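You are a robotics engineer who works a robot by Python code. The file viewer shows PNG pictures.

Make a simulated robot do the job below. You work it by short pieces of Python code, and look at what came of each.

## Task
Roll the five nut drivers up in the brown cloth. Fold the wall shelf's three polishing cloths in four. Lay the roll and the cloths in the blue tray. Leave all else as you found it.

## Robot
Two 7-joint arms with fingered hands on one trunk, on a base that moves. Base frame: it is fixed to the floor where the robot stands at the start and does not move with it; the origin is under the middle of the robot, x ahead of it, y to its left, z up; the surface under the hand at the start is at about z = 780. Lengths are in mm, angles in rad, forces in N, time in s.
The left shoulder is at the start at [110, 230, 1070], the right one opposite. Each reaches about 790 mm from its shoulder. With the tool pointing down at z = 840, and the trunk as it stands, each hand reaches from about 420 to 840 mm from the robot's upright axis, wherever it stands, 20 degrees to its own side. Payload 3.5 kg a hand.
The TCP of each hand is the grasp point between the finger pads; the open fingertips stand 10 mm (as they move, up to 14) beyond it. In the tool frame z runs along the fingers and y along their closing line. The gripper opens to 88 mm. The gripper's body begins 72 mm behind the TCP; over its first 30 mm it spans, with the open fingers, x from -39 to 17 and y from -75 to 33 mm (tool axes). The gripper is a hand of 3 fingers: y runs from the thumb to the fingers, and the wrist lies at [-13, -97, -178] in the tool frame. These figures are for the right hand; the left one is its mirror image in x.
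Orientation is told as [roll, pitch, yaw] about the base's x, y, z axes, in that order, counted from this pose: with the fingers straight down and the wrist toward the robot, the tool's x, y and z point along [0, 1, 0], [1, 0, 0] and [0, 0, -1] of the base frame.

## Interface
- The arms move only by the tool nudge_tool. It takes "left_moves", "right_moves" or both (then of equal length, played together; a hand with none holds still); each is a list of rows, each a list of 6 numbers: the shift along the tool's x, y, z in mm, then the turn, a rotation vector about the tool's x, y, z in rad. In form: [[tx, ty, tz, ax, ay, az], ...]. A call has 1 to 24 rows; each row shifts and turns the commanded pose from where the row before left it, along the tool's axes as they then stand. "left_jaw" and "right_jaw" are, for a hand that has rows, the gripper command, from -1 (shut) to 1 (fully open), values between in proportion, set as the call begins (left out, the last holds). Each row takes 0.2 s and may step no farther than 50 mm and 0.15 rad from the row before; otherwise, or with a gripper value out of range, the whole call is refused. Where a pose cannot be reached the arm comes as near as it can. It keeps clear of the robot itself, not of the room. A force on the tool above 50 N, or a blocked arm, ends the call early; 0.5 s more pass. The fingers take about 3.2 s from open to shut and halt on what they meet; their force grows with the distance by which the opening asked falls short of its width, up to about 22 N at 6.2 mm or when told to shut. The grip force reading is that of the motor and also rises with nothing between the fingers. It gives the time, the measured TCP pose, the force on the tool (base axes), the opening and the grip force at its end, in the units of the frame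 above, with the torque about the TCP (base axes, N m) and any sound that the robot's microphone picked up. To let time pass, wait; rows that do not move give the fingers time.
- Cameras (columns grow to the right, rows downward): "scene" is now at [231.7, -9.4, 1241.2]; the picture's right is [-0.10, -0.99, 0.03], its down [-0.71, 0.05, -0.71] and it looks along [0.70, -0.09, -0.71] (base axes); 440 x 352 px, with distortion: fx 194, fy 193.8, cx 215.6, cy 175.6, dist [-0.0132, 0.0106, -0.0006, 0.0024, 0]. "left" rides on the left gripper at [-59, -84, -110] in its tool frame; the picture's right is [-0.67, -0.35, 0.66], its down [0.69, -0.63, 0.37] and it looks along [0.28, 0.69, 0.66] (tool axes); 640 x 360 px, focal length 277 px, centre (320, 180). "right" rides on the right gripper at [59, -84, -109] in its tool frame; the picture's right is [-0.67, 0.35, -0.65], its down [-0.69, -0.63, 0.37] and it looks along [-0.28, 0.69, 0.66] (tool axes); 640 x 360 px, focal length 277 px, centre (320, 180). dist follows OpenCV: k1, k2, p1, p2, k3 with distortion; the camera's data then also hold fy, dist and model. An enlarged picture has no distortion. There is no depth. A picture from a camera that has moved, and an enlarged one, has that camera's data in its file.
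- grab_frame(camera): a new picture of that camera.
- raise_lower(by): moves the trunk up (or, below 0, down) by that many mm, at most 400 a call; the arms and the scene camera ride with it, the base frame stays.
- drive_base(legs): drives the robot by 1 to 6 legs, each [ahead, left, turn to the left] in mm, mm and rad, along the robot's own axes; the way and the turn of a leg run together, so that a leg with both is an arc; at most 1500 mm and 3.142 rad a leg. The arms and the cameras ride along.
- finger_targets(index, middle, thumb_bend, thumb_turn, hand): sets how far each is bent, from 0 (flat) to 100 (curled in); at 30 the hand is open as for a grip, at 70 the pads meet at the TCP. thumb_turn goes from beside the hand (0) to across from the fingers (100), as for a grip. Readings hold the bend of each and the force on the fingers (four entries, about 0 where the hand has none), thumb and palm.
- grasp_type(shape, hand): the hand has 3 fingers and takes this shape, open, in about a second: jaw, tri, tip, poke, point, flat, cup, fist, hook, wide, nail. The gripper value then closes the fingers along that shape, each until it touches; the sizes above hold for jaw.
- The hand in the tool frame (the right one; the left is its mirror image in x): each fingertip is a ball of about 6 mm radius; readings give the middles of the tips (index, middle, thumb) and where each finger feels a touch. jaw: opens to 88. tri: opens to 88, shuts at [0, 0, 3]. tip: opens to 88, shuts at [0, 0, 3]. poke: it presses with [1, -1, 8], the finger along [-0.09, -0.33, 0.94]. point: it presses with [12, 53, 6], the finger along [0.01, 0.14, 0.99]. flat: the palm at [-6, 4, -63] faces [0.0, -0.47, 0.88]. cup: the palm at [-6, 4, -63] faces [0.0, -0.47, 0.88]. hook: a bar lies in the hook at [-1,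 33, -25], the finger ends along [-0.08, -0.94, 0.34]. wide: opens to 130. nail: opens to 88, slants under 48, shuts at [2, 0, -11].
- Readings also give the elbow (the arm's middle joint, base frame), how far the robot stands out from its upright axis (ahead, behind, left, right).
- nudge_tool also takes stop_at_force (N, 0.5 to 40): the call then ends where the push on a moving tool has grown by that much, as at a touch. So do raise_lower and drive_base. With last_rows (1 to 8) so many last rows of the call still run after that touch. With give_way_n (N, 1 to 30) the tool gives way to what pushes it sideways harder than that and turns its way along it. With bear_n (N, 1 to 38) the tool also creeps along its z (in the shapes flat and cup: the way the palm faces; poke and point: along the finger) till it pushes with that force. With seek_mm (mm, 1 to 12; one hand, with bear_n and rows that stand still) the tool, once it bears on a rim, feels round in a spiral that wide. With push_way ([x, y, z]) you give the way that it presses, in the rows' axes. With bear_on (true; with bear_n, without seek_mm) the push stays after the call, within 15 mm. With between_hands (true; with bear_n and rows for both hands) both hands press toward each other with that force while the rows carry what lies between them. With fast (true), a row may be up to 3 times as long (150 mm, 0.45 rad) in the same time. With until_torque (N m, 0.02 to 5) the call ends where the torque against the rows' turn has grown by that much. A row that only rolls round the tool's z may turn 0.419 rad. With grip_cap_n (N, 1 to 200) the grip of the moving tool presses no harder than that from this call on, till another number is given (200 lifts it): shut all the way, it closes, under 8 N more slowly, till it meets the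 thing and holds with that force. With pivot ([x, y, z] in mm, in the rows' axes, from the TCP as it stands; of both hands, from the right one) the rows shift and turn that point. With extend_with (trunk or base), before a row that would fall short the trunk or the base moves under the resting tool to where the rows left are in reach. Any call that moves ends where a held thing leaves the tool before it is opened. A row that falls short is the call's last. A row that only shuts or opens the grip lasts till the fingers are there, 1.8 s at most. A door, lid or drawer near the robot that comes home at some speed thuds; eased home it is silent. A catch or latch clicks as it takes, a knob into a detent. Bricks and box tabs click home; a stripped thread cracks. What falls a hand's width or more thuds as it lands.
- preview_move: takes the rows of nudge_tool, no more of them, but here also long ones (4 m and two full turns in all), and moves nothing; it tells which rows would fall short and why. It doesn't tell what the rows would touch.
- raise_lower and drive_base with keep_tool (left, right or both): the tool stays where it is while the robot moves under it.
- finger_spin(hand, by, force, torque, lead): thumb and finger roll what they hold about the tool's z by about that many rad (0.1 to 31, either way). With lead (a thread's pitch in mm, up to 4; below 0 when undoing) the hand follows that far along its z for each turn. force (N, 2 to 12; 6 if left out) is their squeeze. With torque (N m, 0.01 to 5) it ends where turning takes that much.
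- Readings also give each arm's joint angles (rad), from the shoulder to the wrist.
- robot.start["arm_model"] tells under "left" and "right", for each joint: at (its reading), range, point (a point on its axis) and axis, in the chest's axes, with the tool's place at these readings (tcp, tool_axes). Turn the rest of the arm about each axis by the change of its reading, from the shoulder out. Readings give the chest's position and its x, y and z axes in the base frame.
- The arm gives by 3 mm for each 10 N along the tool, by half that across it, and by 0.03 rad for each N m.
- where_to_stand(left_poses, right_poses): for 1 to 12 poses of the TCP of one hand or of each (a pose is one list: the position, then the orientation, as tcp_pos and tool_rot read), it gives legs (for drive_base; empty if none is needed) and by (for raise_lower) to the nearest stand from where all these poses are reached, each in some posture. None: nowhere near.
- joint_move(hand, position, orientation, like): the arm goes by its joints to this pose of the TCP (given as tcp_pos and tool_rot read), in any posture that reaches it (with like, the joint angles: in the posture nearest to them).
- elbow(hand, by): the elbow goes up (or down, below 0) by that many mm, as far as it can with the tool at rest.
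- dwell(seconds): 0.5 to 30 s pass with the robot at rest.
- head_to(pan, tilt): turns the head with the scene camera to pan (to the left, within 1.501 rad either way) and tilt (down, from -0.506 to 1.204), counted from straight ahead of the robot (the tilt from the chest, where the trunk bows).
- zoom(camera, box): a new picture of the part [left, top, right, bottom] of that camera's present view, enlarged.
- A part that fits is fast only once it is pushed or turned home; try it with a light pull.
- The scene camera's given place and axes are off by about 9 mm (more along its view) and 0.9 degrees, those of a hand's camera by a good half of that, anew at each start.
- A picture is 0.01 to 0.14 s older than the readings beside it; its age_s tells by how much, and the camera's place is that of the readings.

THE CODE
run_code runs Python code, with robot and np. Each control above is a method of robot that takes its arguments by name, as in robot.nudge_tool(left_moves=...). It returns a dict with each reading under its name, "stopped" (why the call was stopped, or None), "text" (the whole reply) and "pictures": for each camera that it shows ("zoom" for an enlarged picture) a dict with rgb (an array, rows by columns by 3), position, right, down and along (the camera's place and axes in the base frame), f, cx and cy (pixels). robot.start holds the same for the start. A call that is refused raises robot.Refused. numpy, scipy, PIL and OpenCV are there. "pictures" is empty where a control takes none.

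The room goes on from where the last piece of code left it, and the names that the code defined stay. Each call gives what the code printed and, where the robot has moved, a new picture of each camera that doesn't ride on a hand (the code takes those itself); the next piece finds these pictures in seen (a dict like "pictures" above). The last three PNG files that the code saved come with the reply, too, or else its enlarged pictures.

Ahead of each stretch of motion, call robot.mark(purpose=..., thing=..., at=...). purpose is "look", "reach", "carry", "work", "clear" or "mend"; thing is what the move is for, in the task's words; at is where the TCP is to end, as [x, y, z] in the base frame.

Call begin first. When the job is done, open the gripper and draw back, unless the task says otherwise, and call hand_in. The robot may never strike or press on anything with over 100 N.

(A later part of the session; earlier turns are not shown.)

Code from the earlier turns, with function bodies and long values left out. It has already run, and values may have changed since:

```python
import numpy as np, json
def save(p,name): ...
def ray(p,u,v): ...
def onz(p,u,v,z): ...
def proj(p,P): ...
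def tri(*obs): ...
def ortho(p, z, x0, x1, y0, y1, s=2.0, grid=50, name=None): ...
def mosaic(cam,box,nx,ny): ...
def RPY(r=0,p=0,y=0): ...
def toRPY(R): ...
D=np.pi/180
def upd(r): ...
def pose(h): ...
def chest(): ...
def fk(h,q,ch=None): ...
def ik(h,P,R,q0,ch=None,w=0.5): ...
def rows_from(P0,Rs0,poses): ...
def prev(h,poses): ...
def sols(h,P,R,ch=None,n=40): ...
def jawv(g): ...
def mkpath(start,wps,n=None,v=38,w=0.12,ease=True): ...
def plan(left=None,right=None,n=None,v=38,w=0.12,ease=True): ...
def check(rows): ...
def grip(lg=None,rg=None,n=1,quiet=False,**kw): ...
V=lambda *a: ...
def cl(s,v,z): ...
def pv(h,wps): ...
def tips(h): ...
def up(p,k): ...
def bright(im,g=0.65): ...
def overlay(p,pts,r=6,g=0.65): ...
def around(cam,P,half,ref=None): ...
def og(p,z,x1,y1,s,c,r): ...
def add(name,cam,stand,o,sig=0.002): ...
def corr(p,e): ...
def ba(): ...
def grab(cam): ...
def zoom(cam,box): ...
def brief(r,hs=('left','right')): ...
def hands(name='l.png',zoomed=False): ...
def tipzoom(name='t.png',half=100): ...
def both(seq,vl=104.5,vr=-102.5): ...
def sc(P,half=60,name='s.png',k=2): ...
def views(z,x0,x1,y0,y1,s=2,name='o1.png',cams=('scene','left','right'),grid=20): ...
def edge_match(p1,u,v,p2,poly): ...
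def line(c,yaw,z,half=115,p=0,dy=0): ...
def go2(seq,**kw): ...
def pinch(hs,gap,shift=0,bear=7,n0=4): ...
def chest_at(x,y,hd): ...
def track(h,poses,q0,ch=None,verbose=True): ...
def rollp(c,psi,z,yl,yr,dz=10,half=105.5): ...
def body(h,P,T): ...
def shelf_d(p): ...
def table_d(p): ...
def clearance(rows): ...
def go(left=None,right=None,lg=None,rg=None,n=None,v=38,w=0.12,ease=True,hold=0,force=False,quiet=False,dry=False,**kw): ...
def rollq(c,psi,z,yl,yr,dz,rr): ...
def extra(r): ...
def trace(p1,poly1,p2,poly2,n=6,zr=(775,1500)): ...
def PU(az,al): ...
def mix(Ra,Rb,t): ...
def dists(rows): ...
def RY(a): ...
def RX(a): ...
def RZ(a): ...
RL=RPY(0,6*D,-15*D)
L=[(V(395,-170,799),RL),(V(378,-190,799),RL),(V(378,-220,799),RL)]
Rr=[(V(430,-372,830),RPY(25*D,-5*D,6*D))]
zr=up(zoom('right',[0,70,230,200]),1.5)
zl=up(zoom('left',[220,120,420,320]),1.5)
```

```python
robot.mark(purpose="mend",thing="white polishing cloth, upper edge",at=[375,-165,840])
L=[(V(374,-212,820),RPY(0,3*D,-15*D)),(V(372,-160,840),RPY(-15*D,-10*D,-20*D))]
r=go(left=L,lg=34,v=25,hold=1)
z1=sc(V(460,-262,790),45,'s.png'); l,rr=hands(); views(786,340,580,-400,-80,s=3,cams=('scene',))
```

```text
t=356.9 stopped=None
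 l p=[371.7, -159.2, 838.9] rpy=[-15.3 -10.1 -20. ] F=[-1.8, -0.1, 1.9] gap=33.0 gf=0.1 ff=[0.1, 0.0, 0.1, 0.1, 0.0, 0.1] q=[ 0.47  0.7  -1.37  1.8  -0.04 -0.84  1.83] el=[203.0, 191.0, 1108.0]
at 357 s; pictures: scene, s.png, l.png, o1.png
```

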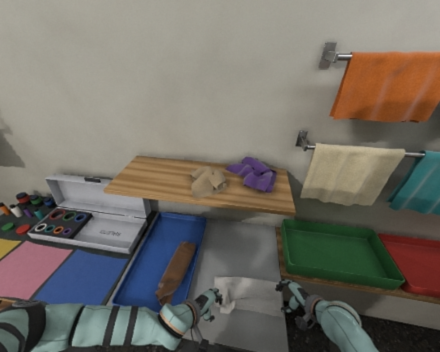

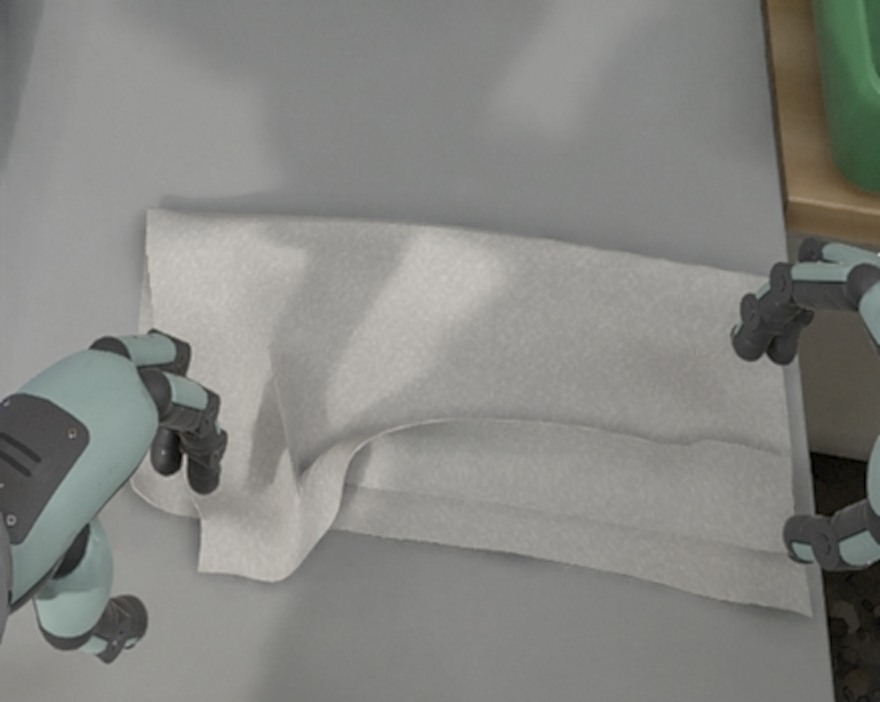

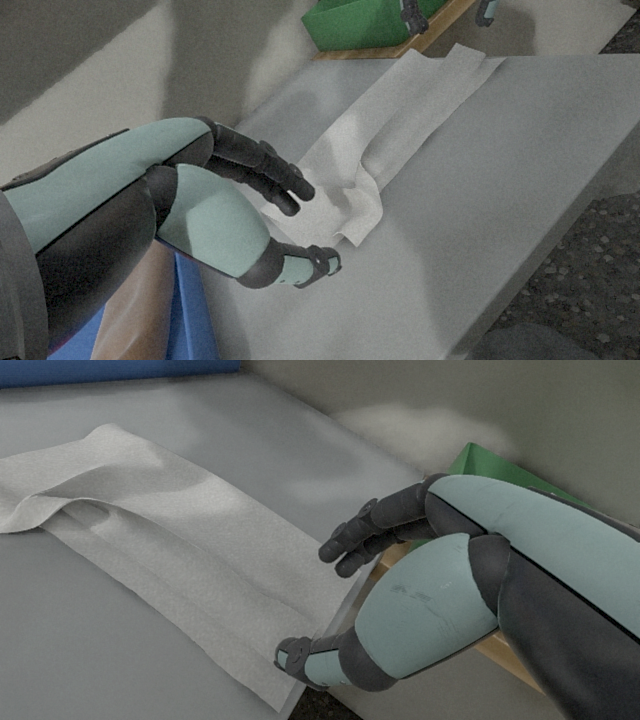

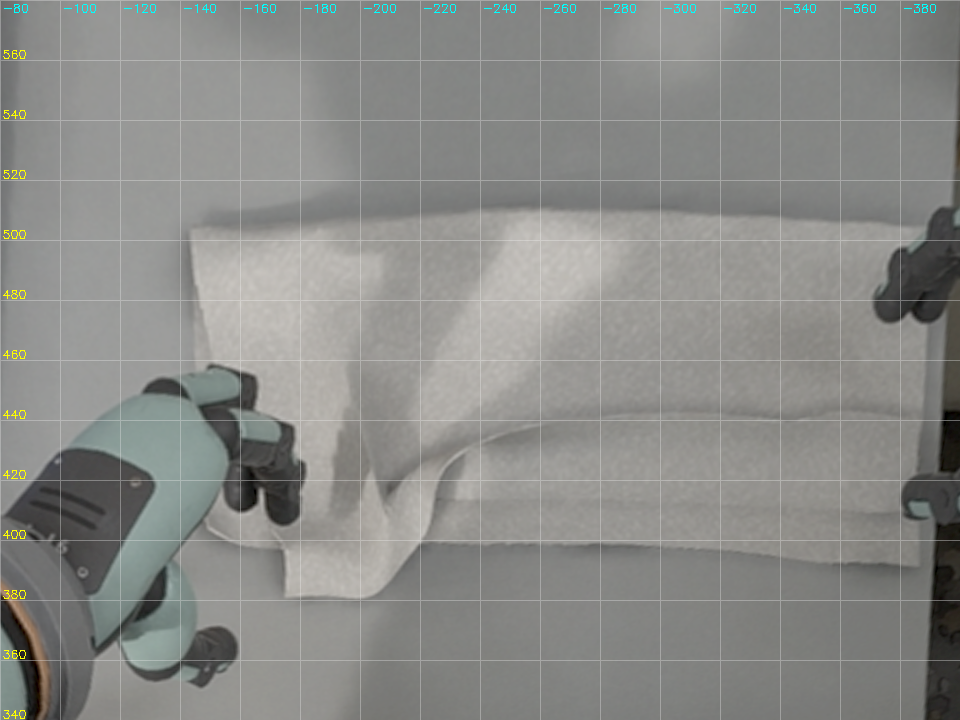

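```python
zl=up(zoom('left',[330,30,520,140]),1.5); zr=up(zoom('right',[0,110,400,335]),1.5)
save(bright(np.vstack([zl['rgb'],zr['rgb']])),'l.png')
zs=sc(V(430,-330,790),24,'s.png')
```

```text
at 357 s; pictures: l.png, s.png
```

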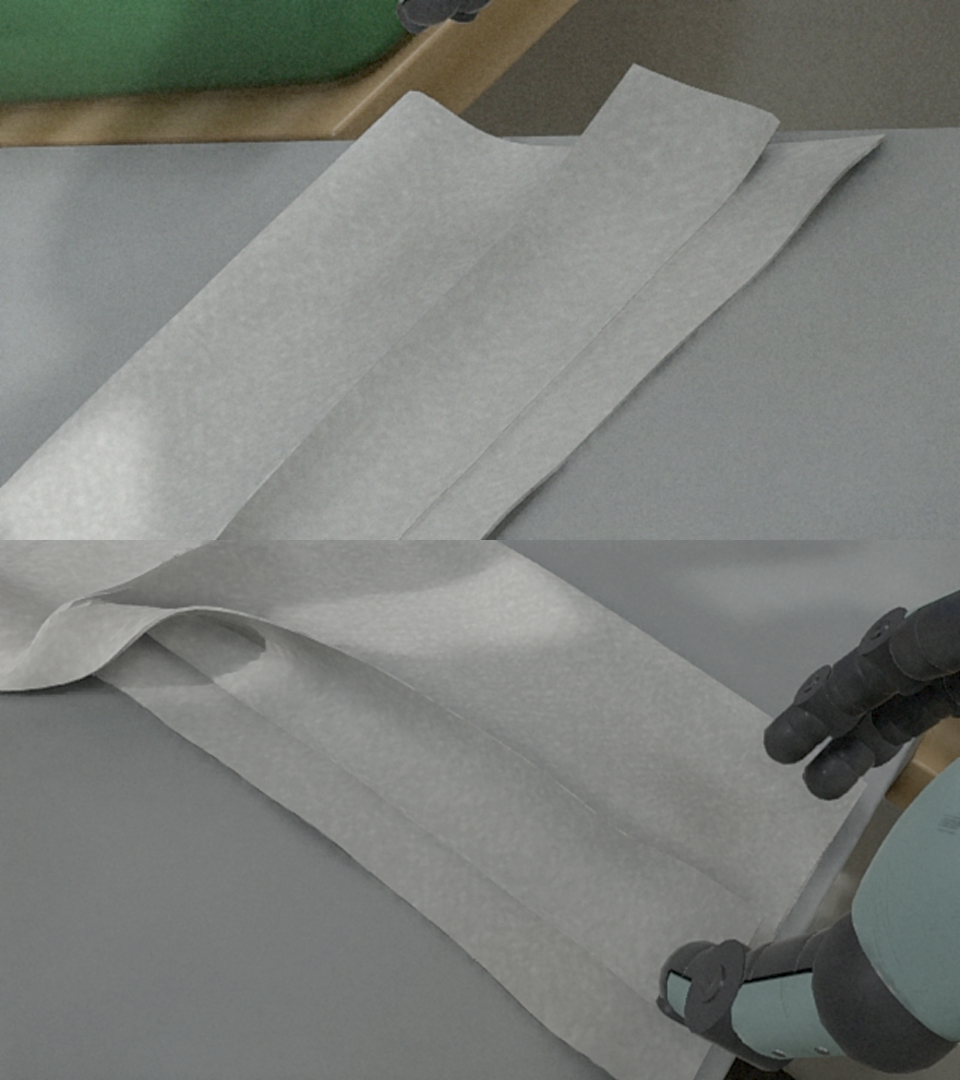

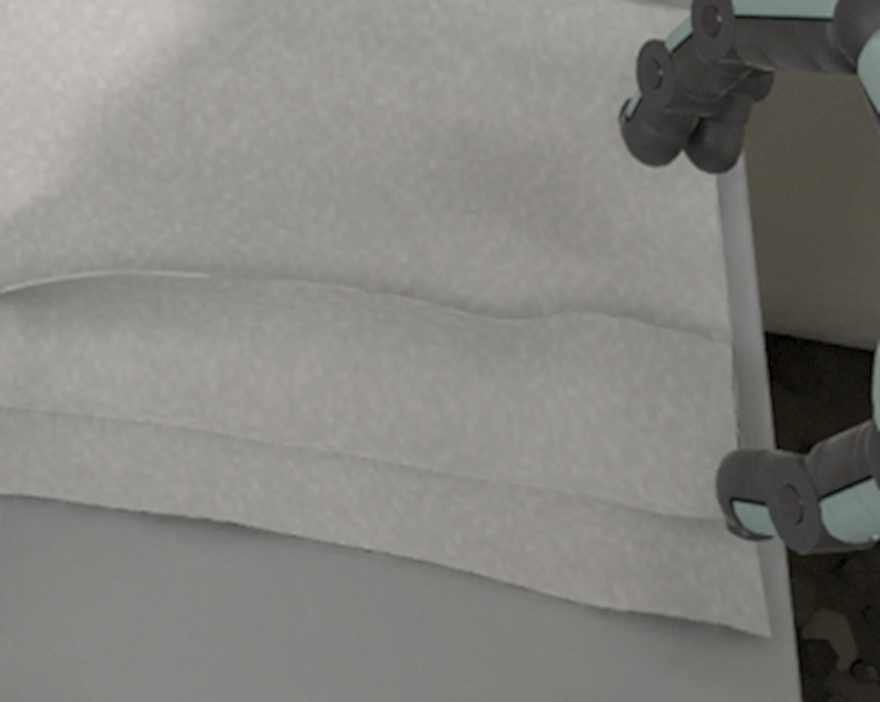

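```python
print('A',tri((zs,731,342),(zl,636,65)))
print('D',tri((zs,770,636),(zl,884,134)))
print('hemfold end',tri((zs,738,520),(zl,778,121)))
print('fold end',tri((z1,783,277),(zl,414,91)))
trace(zs,[(731,342),(650,324),(580,313),(510,320),(400,297),(280,280),(120,272)],zl,[(636,65),(600,105),(570,145),(520,205),(430,305),(330,405),(220,535)],7)
```

```text
A (array([ 435.12, -382.93,  800.98]), [0.7, 0.7])
D (array([ 394.31, -387.57,  780.12]), [1.2, 1.2])
hemfold end (array([ 409.98, -382.99,  787.04]), [0.8, 0.8])
fold end (array([ 500.81, -392.34,  794.45]), [0.3, 0.3])
[731. 342.] [ 435.1 -382.9  801. ] 1.4
[630. 321.] [ 436.9 -364.8  799.1] 0.0
[528. 318.] [ 435.1 -345.   799.1] 0.1
[427. 303.] [ 436.3 -325.9  797.6] 0.1
[325. 286.] [ 437.2 -306.3  797.2] 0.2
[223. 277.] [ 436.2 -286.   798.4] 0.1
[120. 272.] [ 435.  -265.9  798.2] 0.2
at 357 s; pictures: none, as the robot has not moved
```

```python
robot.mark(purpose="work",thing="white polishing cloth, smooth the edge",at=[348,-338,803])
RR=RPY(0,10*D,0)
Rr=[(V(430,-345,812),mix(pose('right')[1],RR,0.8)),(V(424,-339,801.5),RR),(V(405,-338,801),RR),(V(380,-338,801),RR),(V(348,-338,801.5),RR)]
r=go(right=Rr,v=15,hold=1); print(tips('right'))
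z1=sc(V(460,-262,790),45,'s.png'); l,rr=hands()
```

```text
t=359.6 stopped=None
 r p=[347.9, -337.9, 802.2] rpy=[ 0.4 10.1  0.1] F=[0.8, -2.0, -3.5] gap=46.2 gf=0.0 ff=[0.0, 0.0, 0.1, 0.0, 0.0, 0.1] q=[-0.02  0.24 -0.59  1.72  0.31 -1.37  0.99] el=[36.0, -497.0, 1026.0]
[[ 375.25 -333.13  794.42]
 [ 376.24 -347.12  793.54]
 [ 317.61 -338.34  804.94]]
at 360 s; pictures: scene, s.png, l.png
```

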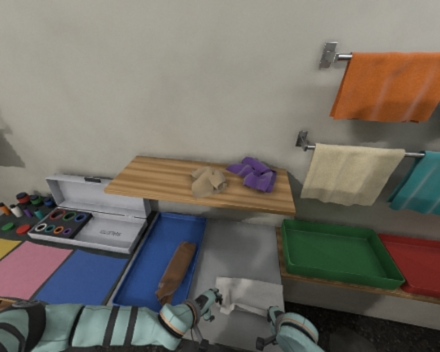

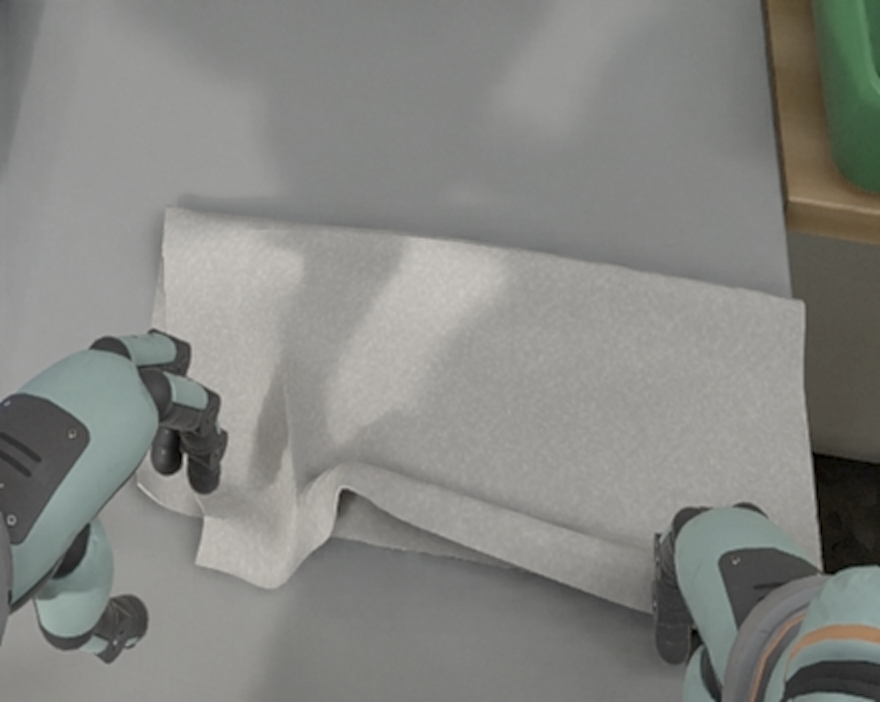

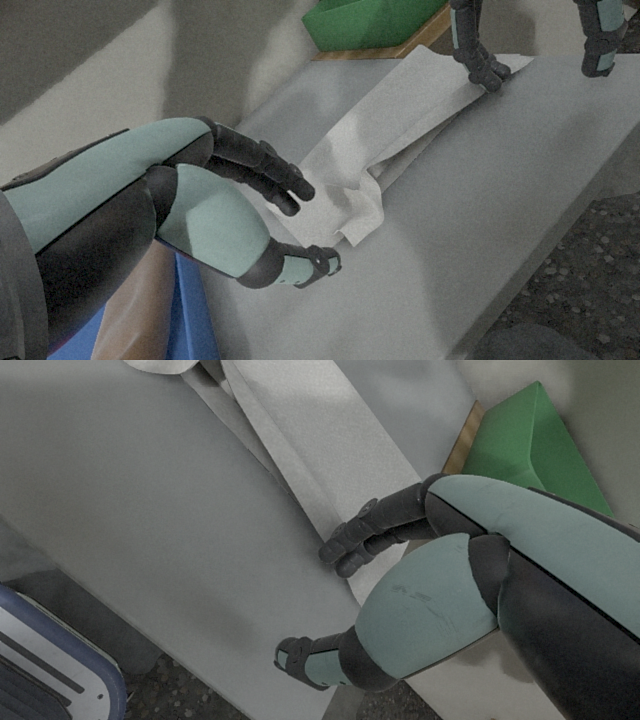

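```python
robot.mark(purpose="mend",thing="white polishing cloth, upper corners",at=[385,-280,825])
L=[(V(378,-175,835),RPY(-5*D,-3*D,-55*D)),(V(388,-190,822),RPY(0,0,-92*D))]
Rr=[(V(352,-345,825),RPY(0,5*D,35*D)),(V(378,-362,822),RPY(0,0,83*D))]
r=go(left=L,right=Rr,lg=31,rg=31,hold=1)
z1=sc(V(440,-270,790),45,'s.png'); l,rr=hands(); views(784,340,520,-410,-130,s=3,cams=('left','right'))
```

```text
t=363.0 stopped=None
 l p=[388.6, -190.6, 822.3] rpy=[  0.1   0.2 -92.1] F=[-0.9, -0.2, 0.7] gap=31.9 gf=0.1 ff=[0.0, 0.0, 0.0, 0.1, 0.1, 0.0] q=[ 1.28  0.42 -2.18  1.39  0.16  0.11  1.06] el=[356.0, 60.0, 1240.0]
 r p=[378.5, -363.1, 821.7] rpy=[ 0.  -0.1 83. ] F=[0.9, -2.8, 0.0] gap=31.9 gf=0.1 ff=[0.0, 0.0, 0.1, 0.0, 0.0, 0.1] q=[ 0.48  0.73 -1.01  1.49  1.67 -0.92 -0.81] el=[169.0, -619.0, 1120.0]
at 363 s; pictures: scene, s.png, l.png, o1.png
```

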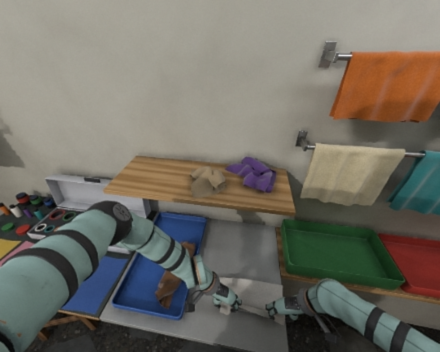

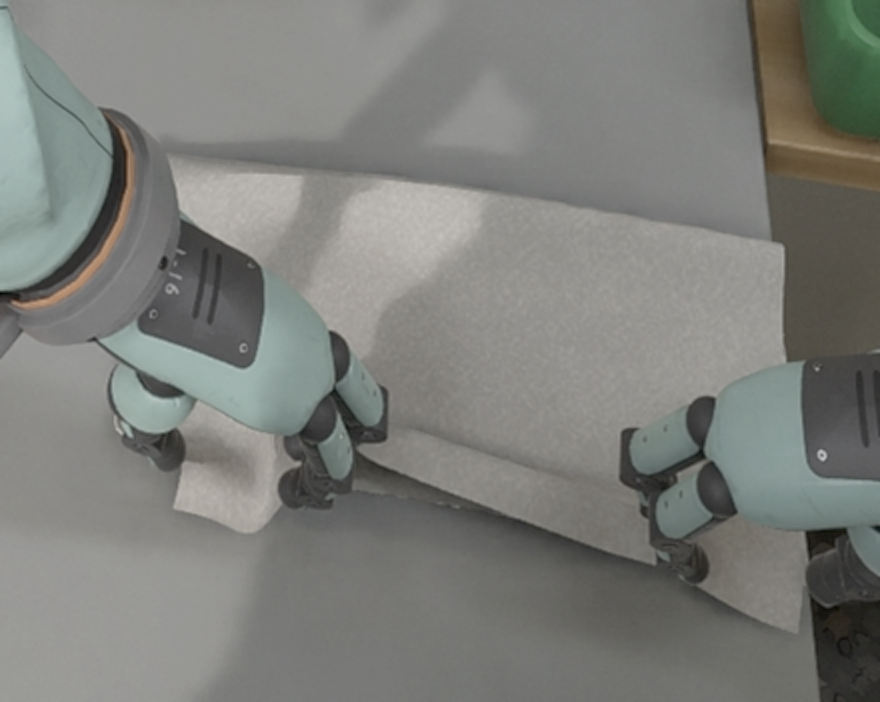

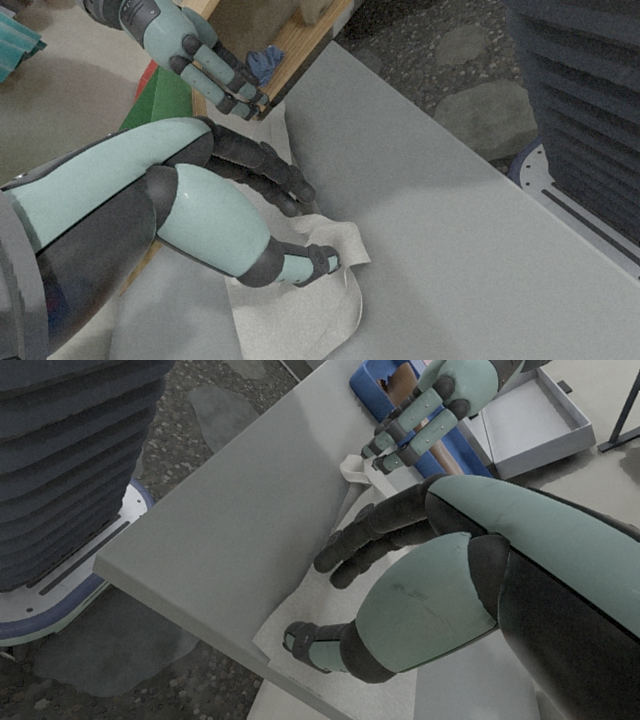

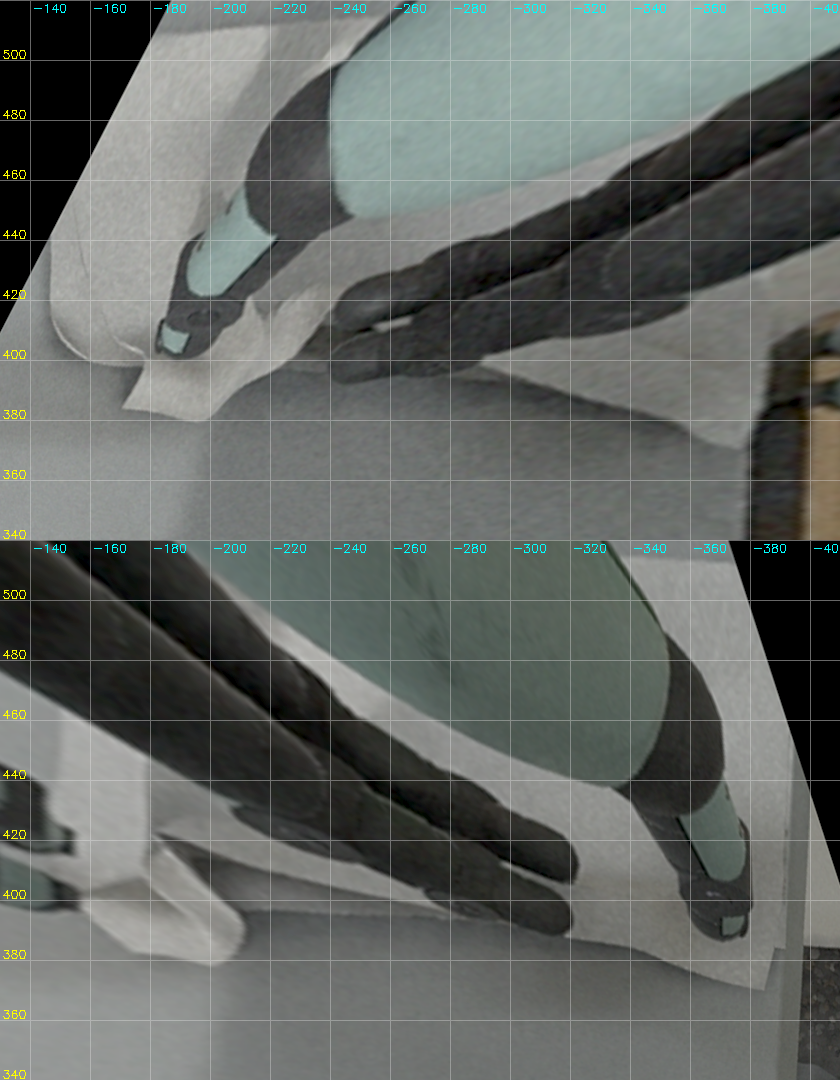

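```python
robot.mark(purpose="work",thing="white polishing cloth, upper left corner",at=[391,-168,795])
RL=RPY(0,-20*D,-92*D)
def tcp_for_thumb(P,R,gap): return P-R@V(0,-(gap/2+6.5),2.7)
T0=tcp_for_thumb(V(389,-183,790.3),RL,14); print(T0)
r=go(left=[(T0+V(0,0,12),RL),(T0,RL)],right=[(V(385,-385,870),RPY(5*D,0,70*D))],lg=14,v=20,hold=1); print(tips('left'))
zl=up(around('left',pose('left')[0],110),1.5); save(bright(zl['rgb']),'t.png')
```

```text
[ 388.59 -194.76  797.45]
t=364.6 stopped=None
 l p=[388.8, -195.1, 796.8] rpy=[ -0.4 -20.  -91.9] F=[-0.6, 0.3, 3.8] gap=14.8 gf=0.0 ff=[0.1, 0.0, 0.1, 0.0, 0.0, 0.1] q=[ 0.9   0.49 -1.82  1.11 -0.04  0.53  0.66] el=[301.0, 108.0, 1153.0]
 r p=[385.1, -384.5, 870.3] rpy=[ 4.9  0.  70. ] F=[0.3, -0.7, -1.4] gap=31.9 gf=0.1 ff=[0.0, 0.0, 0.0, 0.0, 0.0, 0.0] q=[ 0.49  0.86 -0.97  1.65  1.65 -0.91 -0.48] el=[164.0, -650.0, 1148.0]
[[ 382.61 -208.93  798.01]
 [ 396.64 -208.47  798.53]
 [ 390.01 -182.18  789.42]]
at 365 s; pictures: scene, t.png
```

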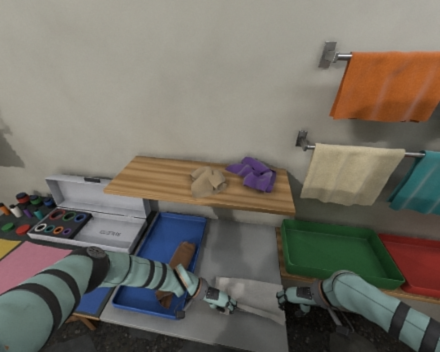

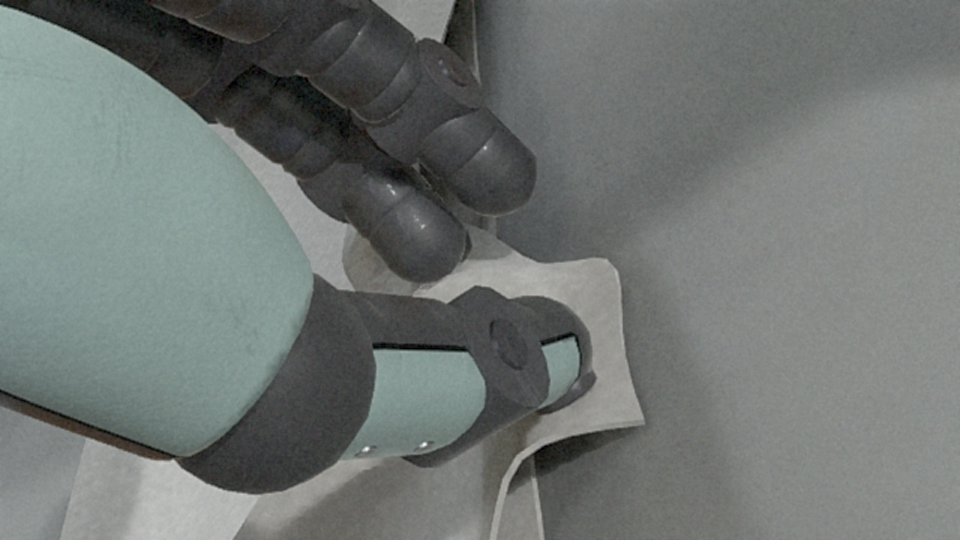

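```python
p,R=pose('left'); d=R.T@V(0,27,0)
rows=[[0]*6]*2+[list(d/5)+[0,0,0]]*5+[[0]*6]
r=upd(robot.nudge_tool(left_moves=rows,bear_n=4)); print(brief(r,('left',))); print(tips('left'))
z1=sc(V(440,-270,790),45,'s.png'); l,rr=hands()
```

```text
t=366.7 stopped=None
 l p=[388.0, -169.2, 793.6] rpy=[ -0.3 -20.  -91.9] F=[-1.5, -0.7, 7.6] gap=14.5 gf=0.1 ff=[0.0, 0.0, 0.1, 0.0, 0.0, 0.1] q=[ 0.88  0.54 -1.82  1.12 -0.05  0.58  0.62] el=[295.9, 124.0, 1154.0]
[[ 381.82 -183.04  794.8 ]
 [ 395.85 -182.56  795.34]
 [ 388.02 -159.11  787.38]]
at 367 s; pictures: scene, s.png, l.png
```

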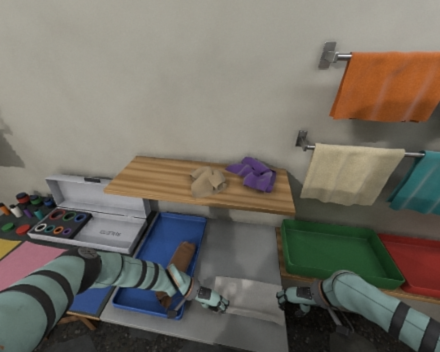

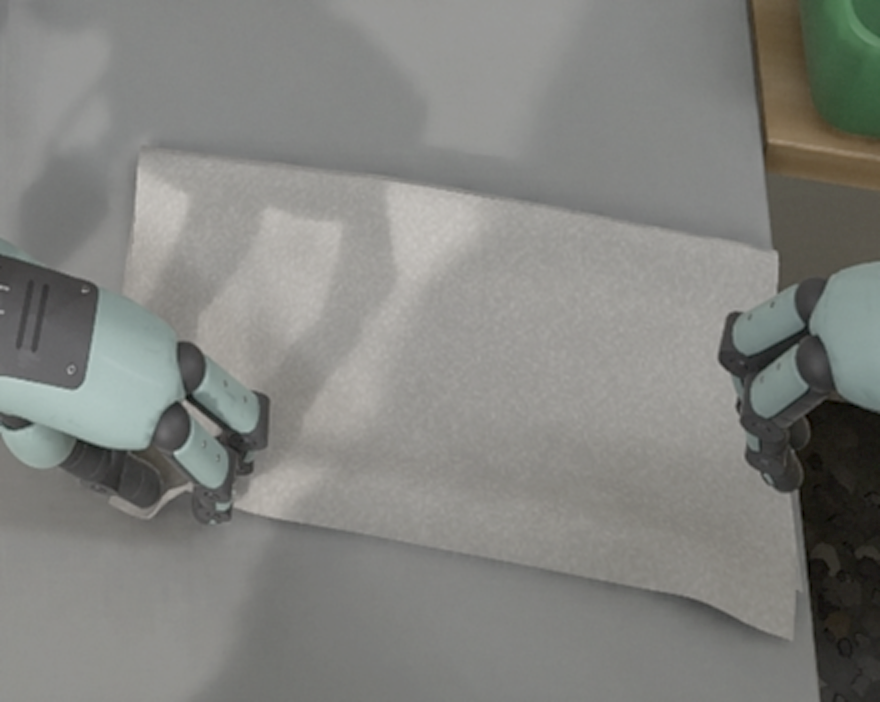

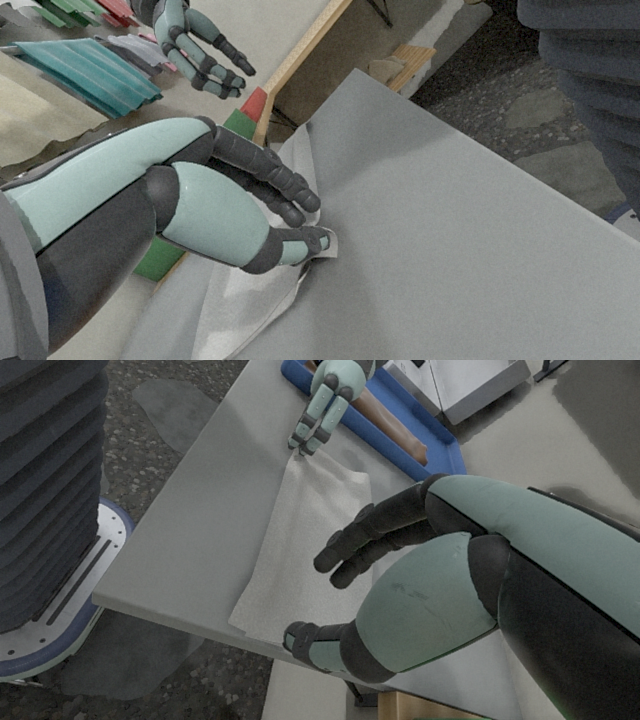

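```python
pts={'foldL':(140,150,792),'foldR':(777,252,792),'A':(793,640,784),'D':(802,592,783),'mid near':(450,551,785),'mid far':(460,192,792),'left side':(125,290,786),'B':(112,503,786)}
for k,(u,v,z) in pts.items(): print(k,onz(z1,u,v,z).round(1))
zl=up(zoom('left',[180,190,420,360]),1.5); save(bright(zl['rgb']),'t.png')
```

```text
foldL [ 502.2 -148.7  792. ]
foldR [ 490.6 -396.4  792. ]
A [ 368.2 -383.3  784. ]
D [ 382.7 -388.9  783. ]
mid near [ 380.8 -269.5  785. ]
mid far [ 499.8 -275.8  792. ]
left side [ 451.8 -148.4  786. ]
B [ 381.8 -151.9  786. ]
at 367 s; pictures: t.png
```

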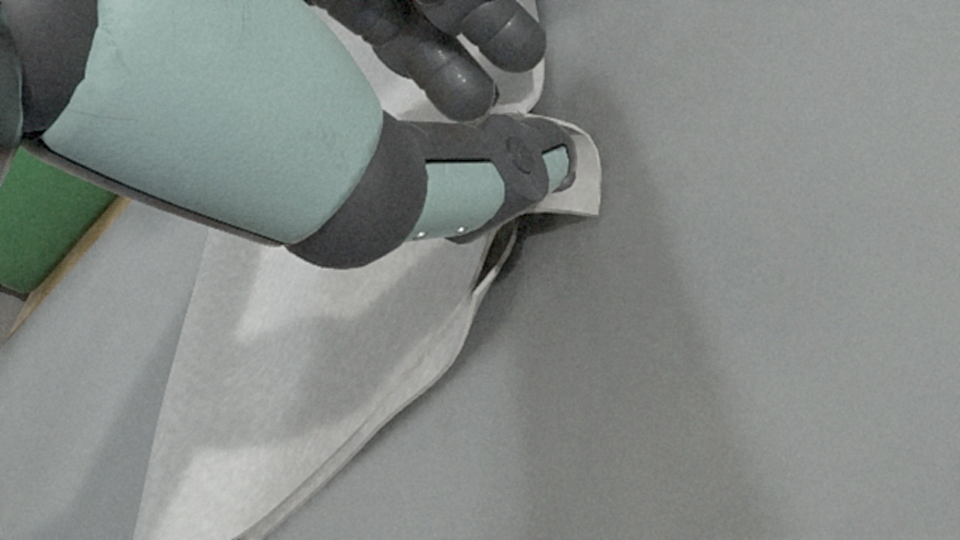

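```python
robot.mark(purpose="reach",thing="white polishing cloth, middle of the strip",at=[443,-270,793])
RL=RPY(0,0,-93*D)
L=[(V(392,-176,815),RPY(0,-14*D,-92*D)),(V(430,-245,822),RPY(0,-3*D,-93*D)),(V(442,-269,808),RL),(V(442,-269.5,794),RL)]
Rr=[(V(385,-470,950),RPY(10*D,0,45*D))]
r=go(left=L,right=Rr,lg=48,v=24,hold=1); print(tips('left'))
z1=sc(V(440,-270,790),45,'s.png'); l,rr=hands()
```

```text
t=370.0 stopped=None
 l p=[443.2, -269.0, 793.7] rpy=[  0.1  -0.1 -93. ] F=[-0.7, -0.7, 0.7] gap=49.4 gf=0.1 ff=[0.0, 0.1, 0.0, 0.0, 0.0, 0.0] q=[ 1.2   0.05 -2.24  0.72 -0.05  0.49  1.23] el=[325.0, -36.0, 1189.0]
 r p=[384.3, -469.4, 950.4] rpy=[ 9.9  0.1 44.7] F=[1.0, -2.3, -0.6] gap=31.9 gf=0.1 ff=[0.1, 0.1, 0.0, 0.1, 0.1, 0.1] q=[ 0.4   1.21 -0.83  1.9   1.64 -0.78 -0.05] el=[115.0, -713.0, 1220.0]
[[ 436.06 -298.37  790.75]
 [ 451.01 -299.86  790.68]
 [ 445.23 -237.97  791.24]]
at 370 s; pictures: scene, s.png, l.png
```

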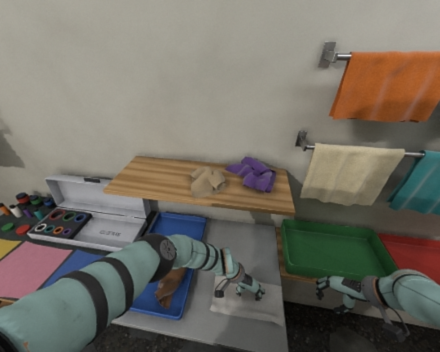

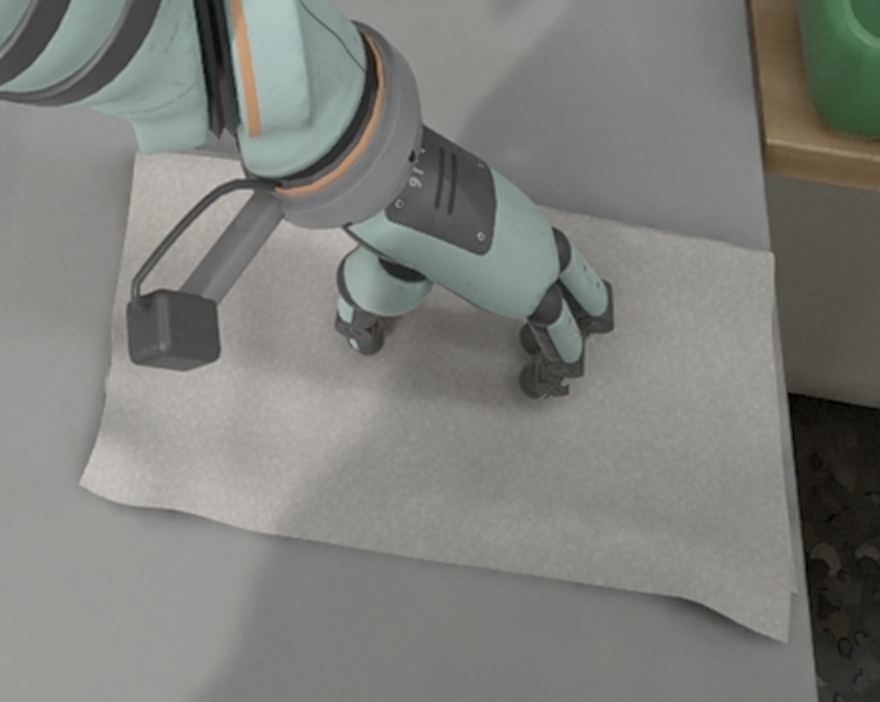

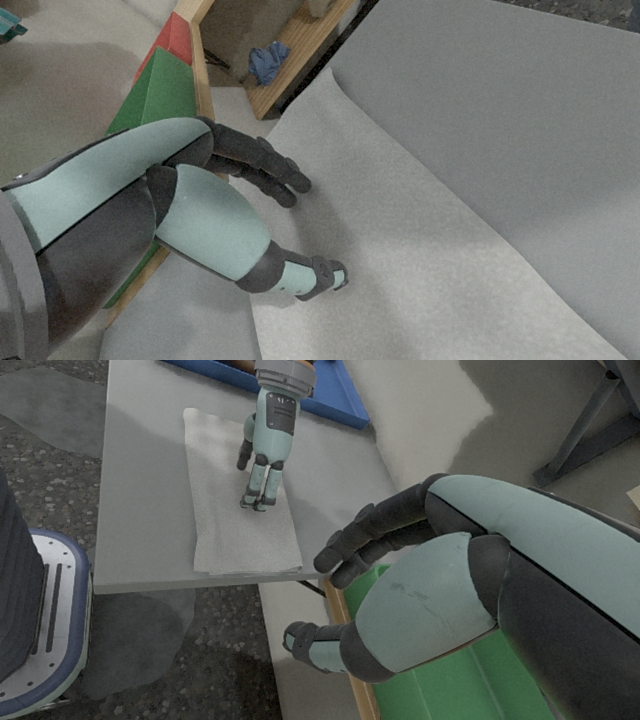

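```python
r=pinch(('left',),48,bear=9,n0=3)
z1=sc(V(440,-270,790),45,'s.png'); zr=up(zoom('right',[150,30,400,230]),1.5); zl=up(around('left',pose('left')[0],160),1.5); save(bright(np.vstack([zl['rgb'],zr['rgb']])),'l.png')
```

```text
pressed [([443.3, -269.3, 790.6], [-1.3, 0.2, 8.8], 48.9)]
left_mean force: [-1.51, -0.44, 8.86]
right_mean force: [0.47, -2.04, -0.56]
t=375.8 stopped=None
 l p=[443.4, -269.1, 790.9] rpy=[  0.2   0.  -93. ] F=[-1.6, -0.7, 9.2] gap=0.0 gf=21.4 ff=[0.0, 0.1, 0.0, 0.0, 0.0, 0.1] q=[ 1.18  0.03 -2.24  0.68 -0.06  0.51  1.23] el=[321.0, -39.0, 1184.0]
at 376 s; pictures: scene, s.png, l.png
```

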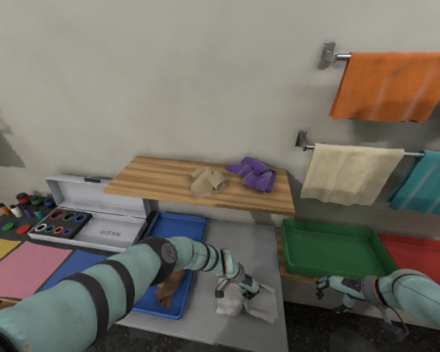

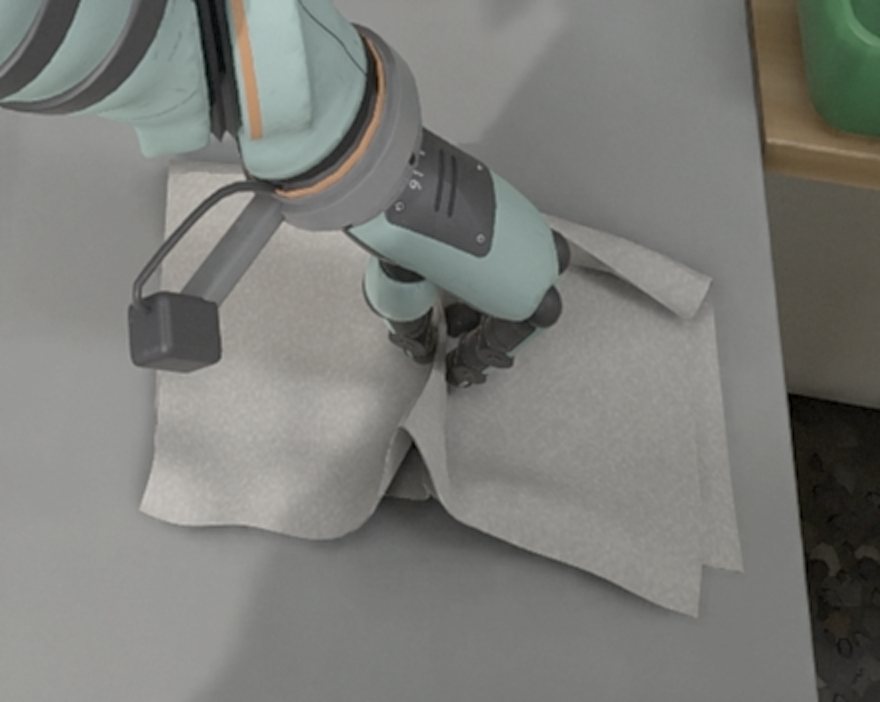

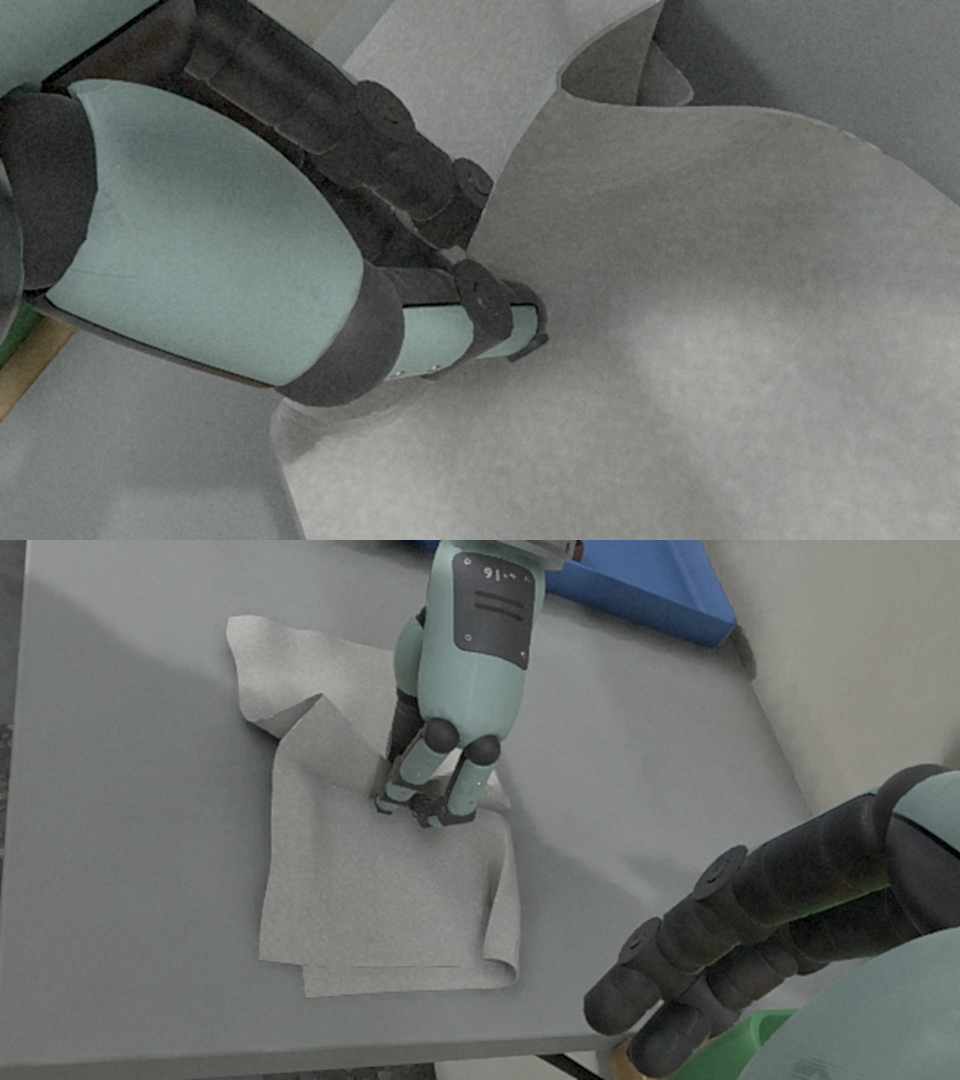

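```python
robot.mark(purpose="work",thing="white polishing cloth, second fold",at=[443,-262,925])
r=go(left=[(V(443,-269,850),RL),(V(443,-264,925),RL)],v=20,hold=1)
z1=sc(V(440,-270,850),45,'s.png'); zr=up(zoom('right',[100,0,400,230]),1.5); zl=up(zoom('left',[200,100,560,330]),1.5); save(bright(np.vstack([zl['rgb'],zr['rgb']])),'l.png')
```

```text
t=378.0 stopped=None
 l p=[441.9, -263.9, 923.2] rpy=[ -0.1  -0.1 -92.9] F=[-0.2, -0.3, -0.8] gap=0.0 gf=22.4 ff=[0.0, 0.0, 0.1, 0.1, 0.1, 0.1] q=[ 1.59  0.3  -2.22  1.34  0.05  0.28  1.4 ] el=[371.0, -3.0, 1323.0]
at 379 s; pictures: scene, s.png, l.png
```

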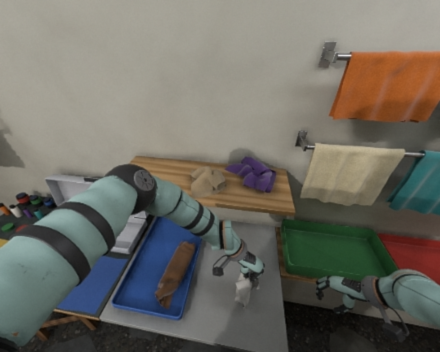

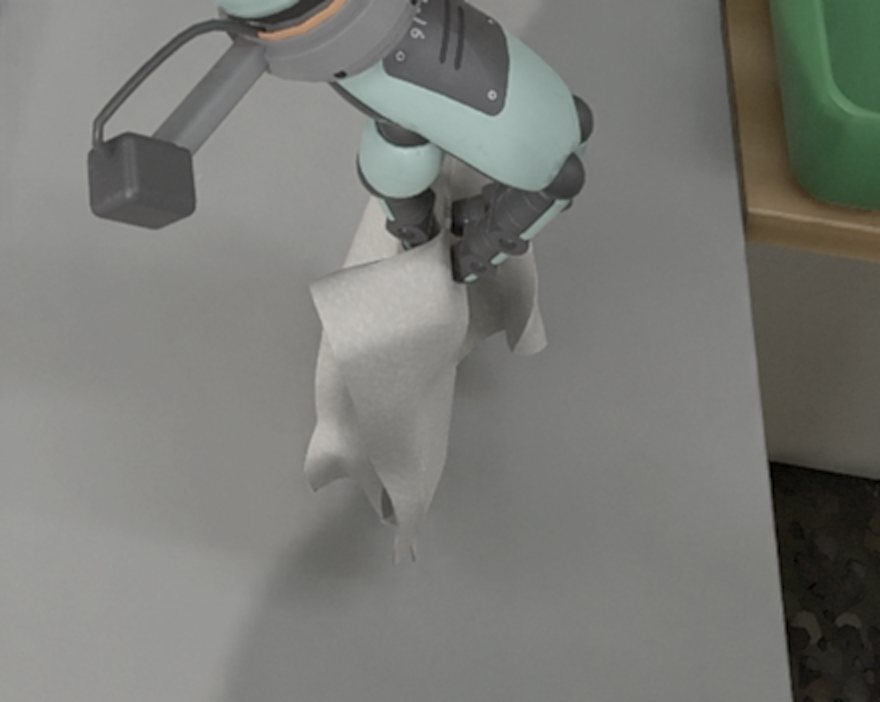

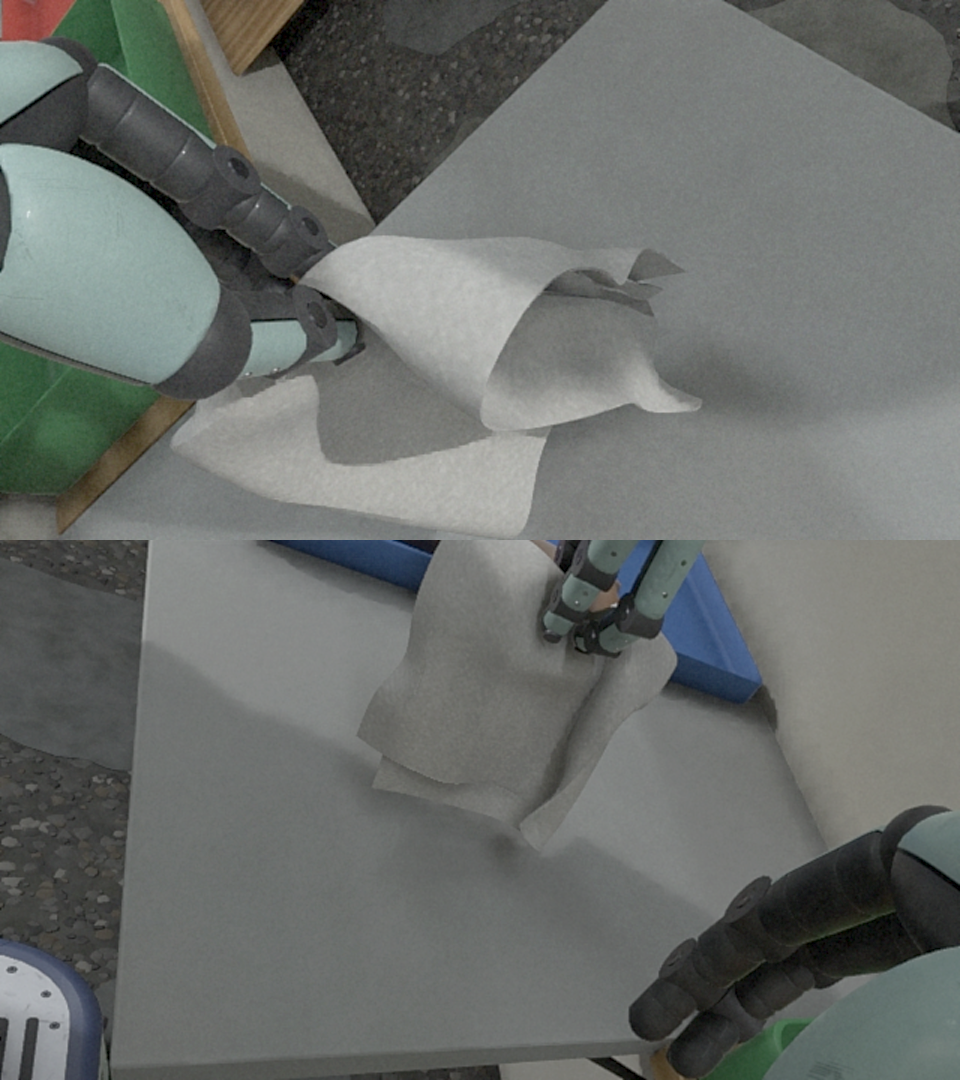

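```python
views(787,320,800,-100,240,s=2,cams=('scene',))
print('bottom pts',tri((z1,398,562),(zl,683,270)),tri((z1,314,491),(zl,700,405)),tri((z1,310,286),(zl,483,420)))
print('right cam', tri((z1,414,562),(zr,373,247)), tri((z1,545,348),(zr,540,310)))
```

```text
bottom pts (array([ 383.12, -254.65,  822.23]), [1.0, 1.0]) (array([ 408.14, -227.73,  805.95]), [0.1, 0.1]) (array([ 425.94, -218.84,  915.81]), [0.3, 0.3])
right cam (array([ 389.79, -262.17,  808.44]), [0.4, 0.4]) (array([ 456.57, -308.78,  829.67]), [2.0, 2.0])
at 379 s; pictures: o1.png
```

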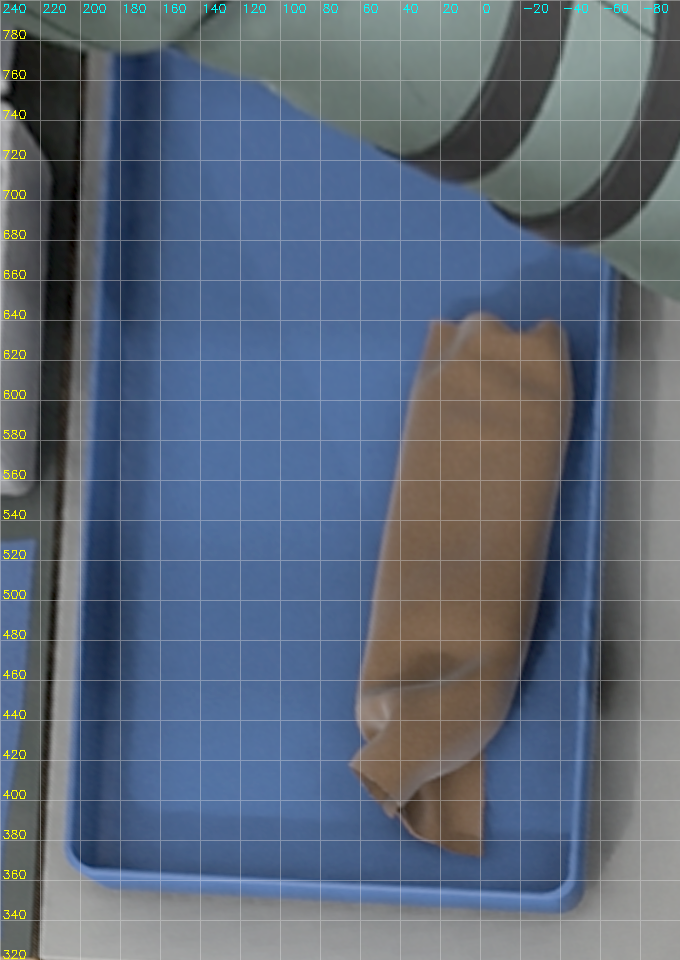

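```python
L1=[(V(400,-130,965),RPY(0,0,-65*D)),(V(330,50,965),RPY(0,0,-22*D)),(V(295,131,925),RPY(0,0,-3*D))]
L2=[(V(325,131,898),RPY(0,3*D,-3*D)),(V(400,129,862),RPY(0,12*D,-3*D)),(V(468,126,806),RPY(0,22*D,-3*D))]
ok=go(left=L1+L2,dry=True)
rows,n=plan(L1+L2,None); print(check(rows)[1][-600:])
```

```text
PREVIEW: every row is in reach clearance (shelf,table,wall) {'left': (52, 59, 278)} rows 21
every row is in reach
left fingertips at the last pose, as now bent (base frame): [[468.0, 121.0, 803.0], [469.0, 136.0, 802.0], [458.0, 128.0, 807.0]]
at 379 s; pictures: scene
```

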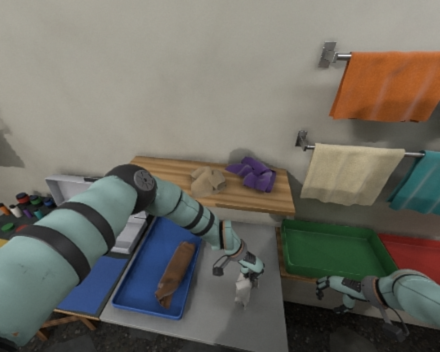

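```python
robot.mark(purpose="carry",thing="white polishing cloth",at=[468,126,806])
r=go(left=L1,v=36,hold=1)
z1=sc(V(380,110,830),50,'s.png'); l,rr=hands()
```

```text
t=383.6 stopped=None
 l p=[294.6, 130.7, 924.7] rpy=[-0.1  0.1 -3.1] F=[-0.6, -0.1, 1.0] gap=0.0 gf=21.7 ff=[0.1, 0.0, 0.0, 0.0, 0.0, 0.0] q=[ 1.    1.53 -2.17  2.33 -0.1  -1.03  2.4 ] el=[177.0, 317.0, 1336.0]
at 384 s; pictures: scene, s.png, l.png
```

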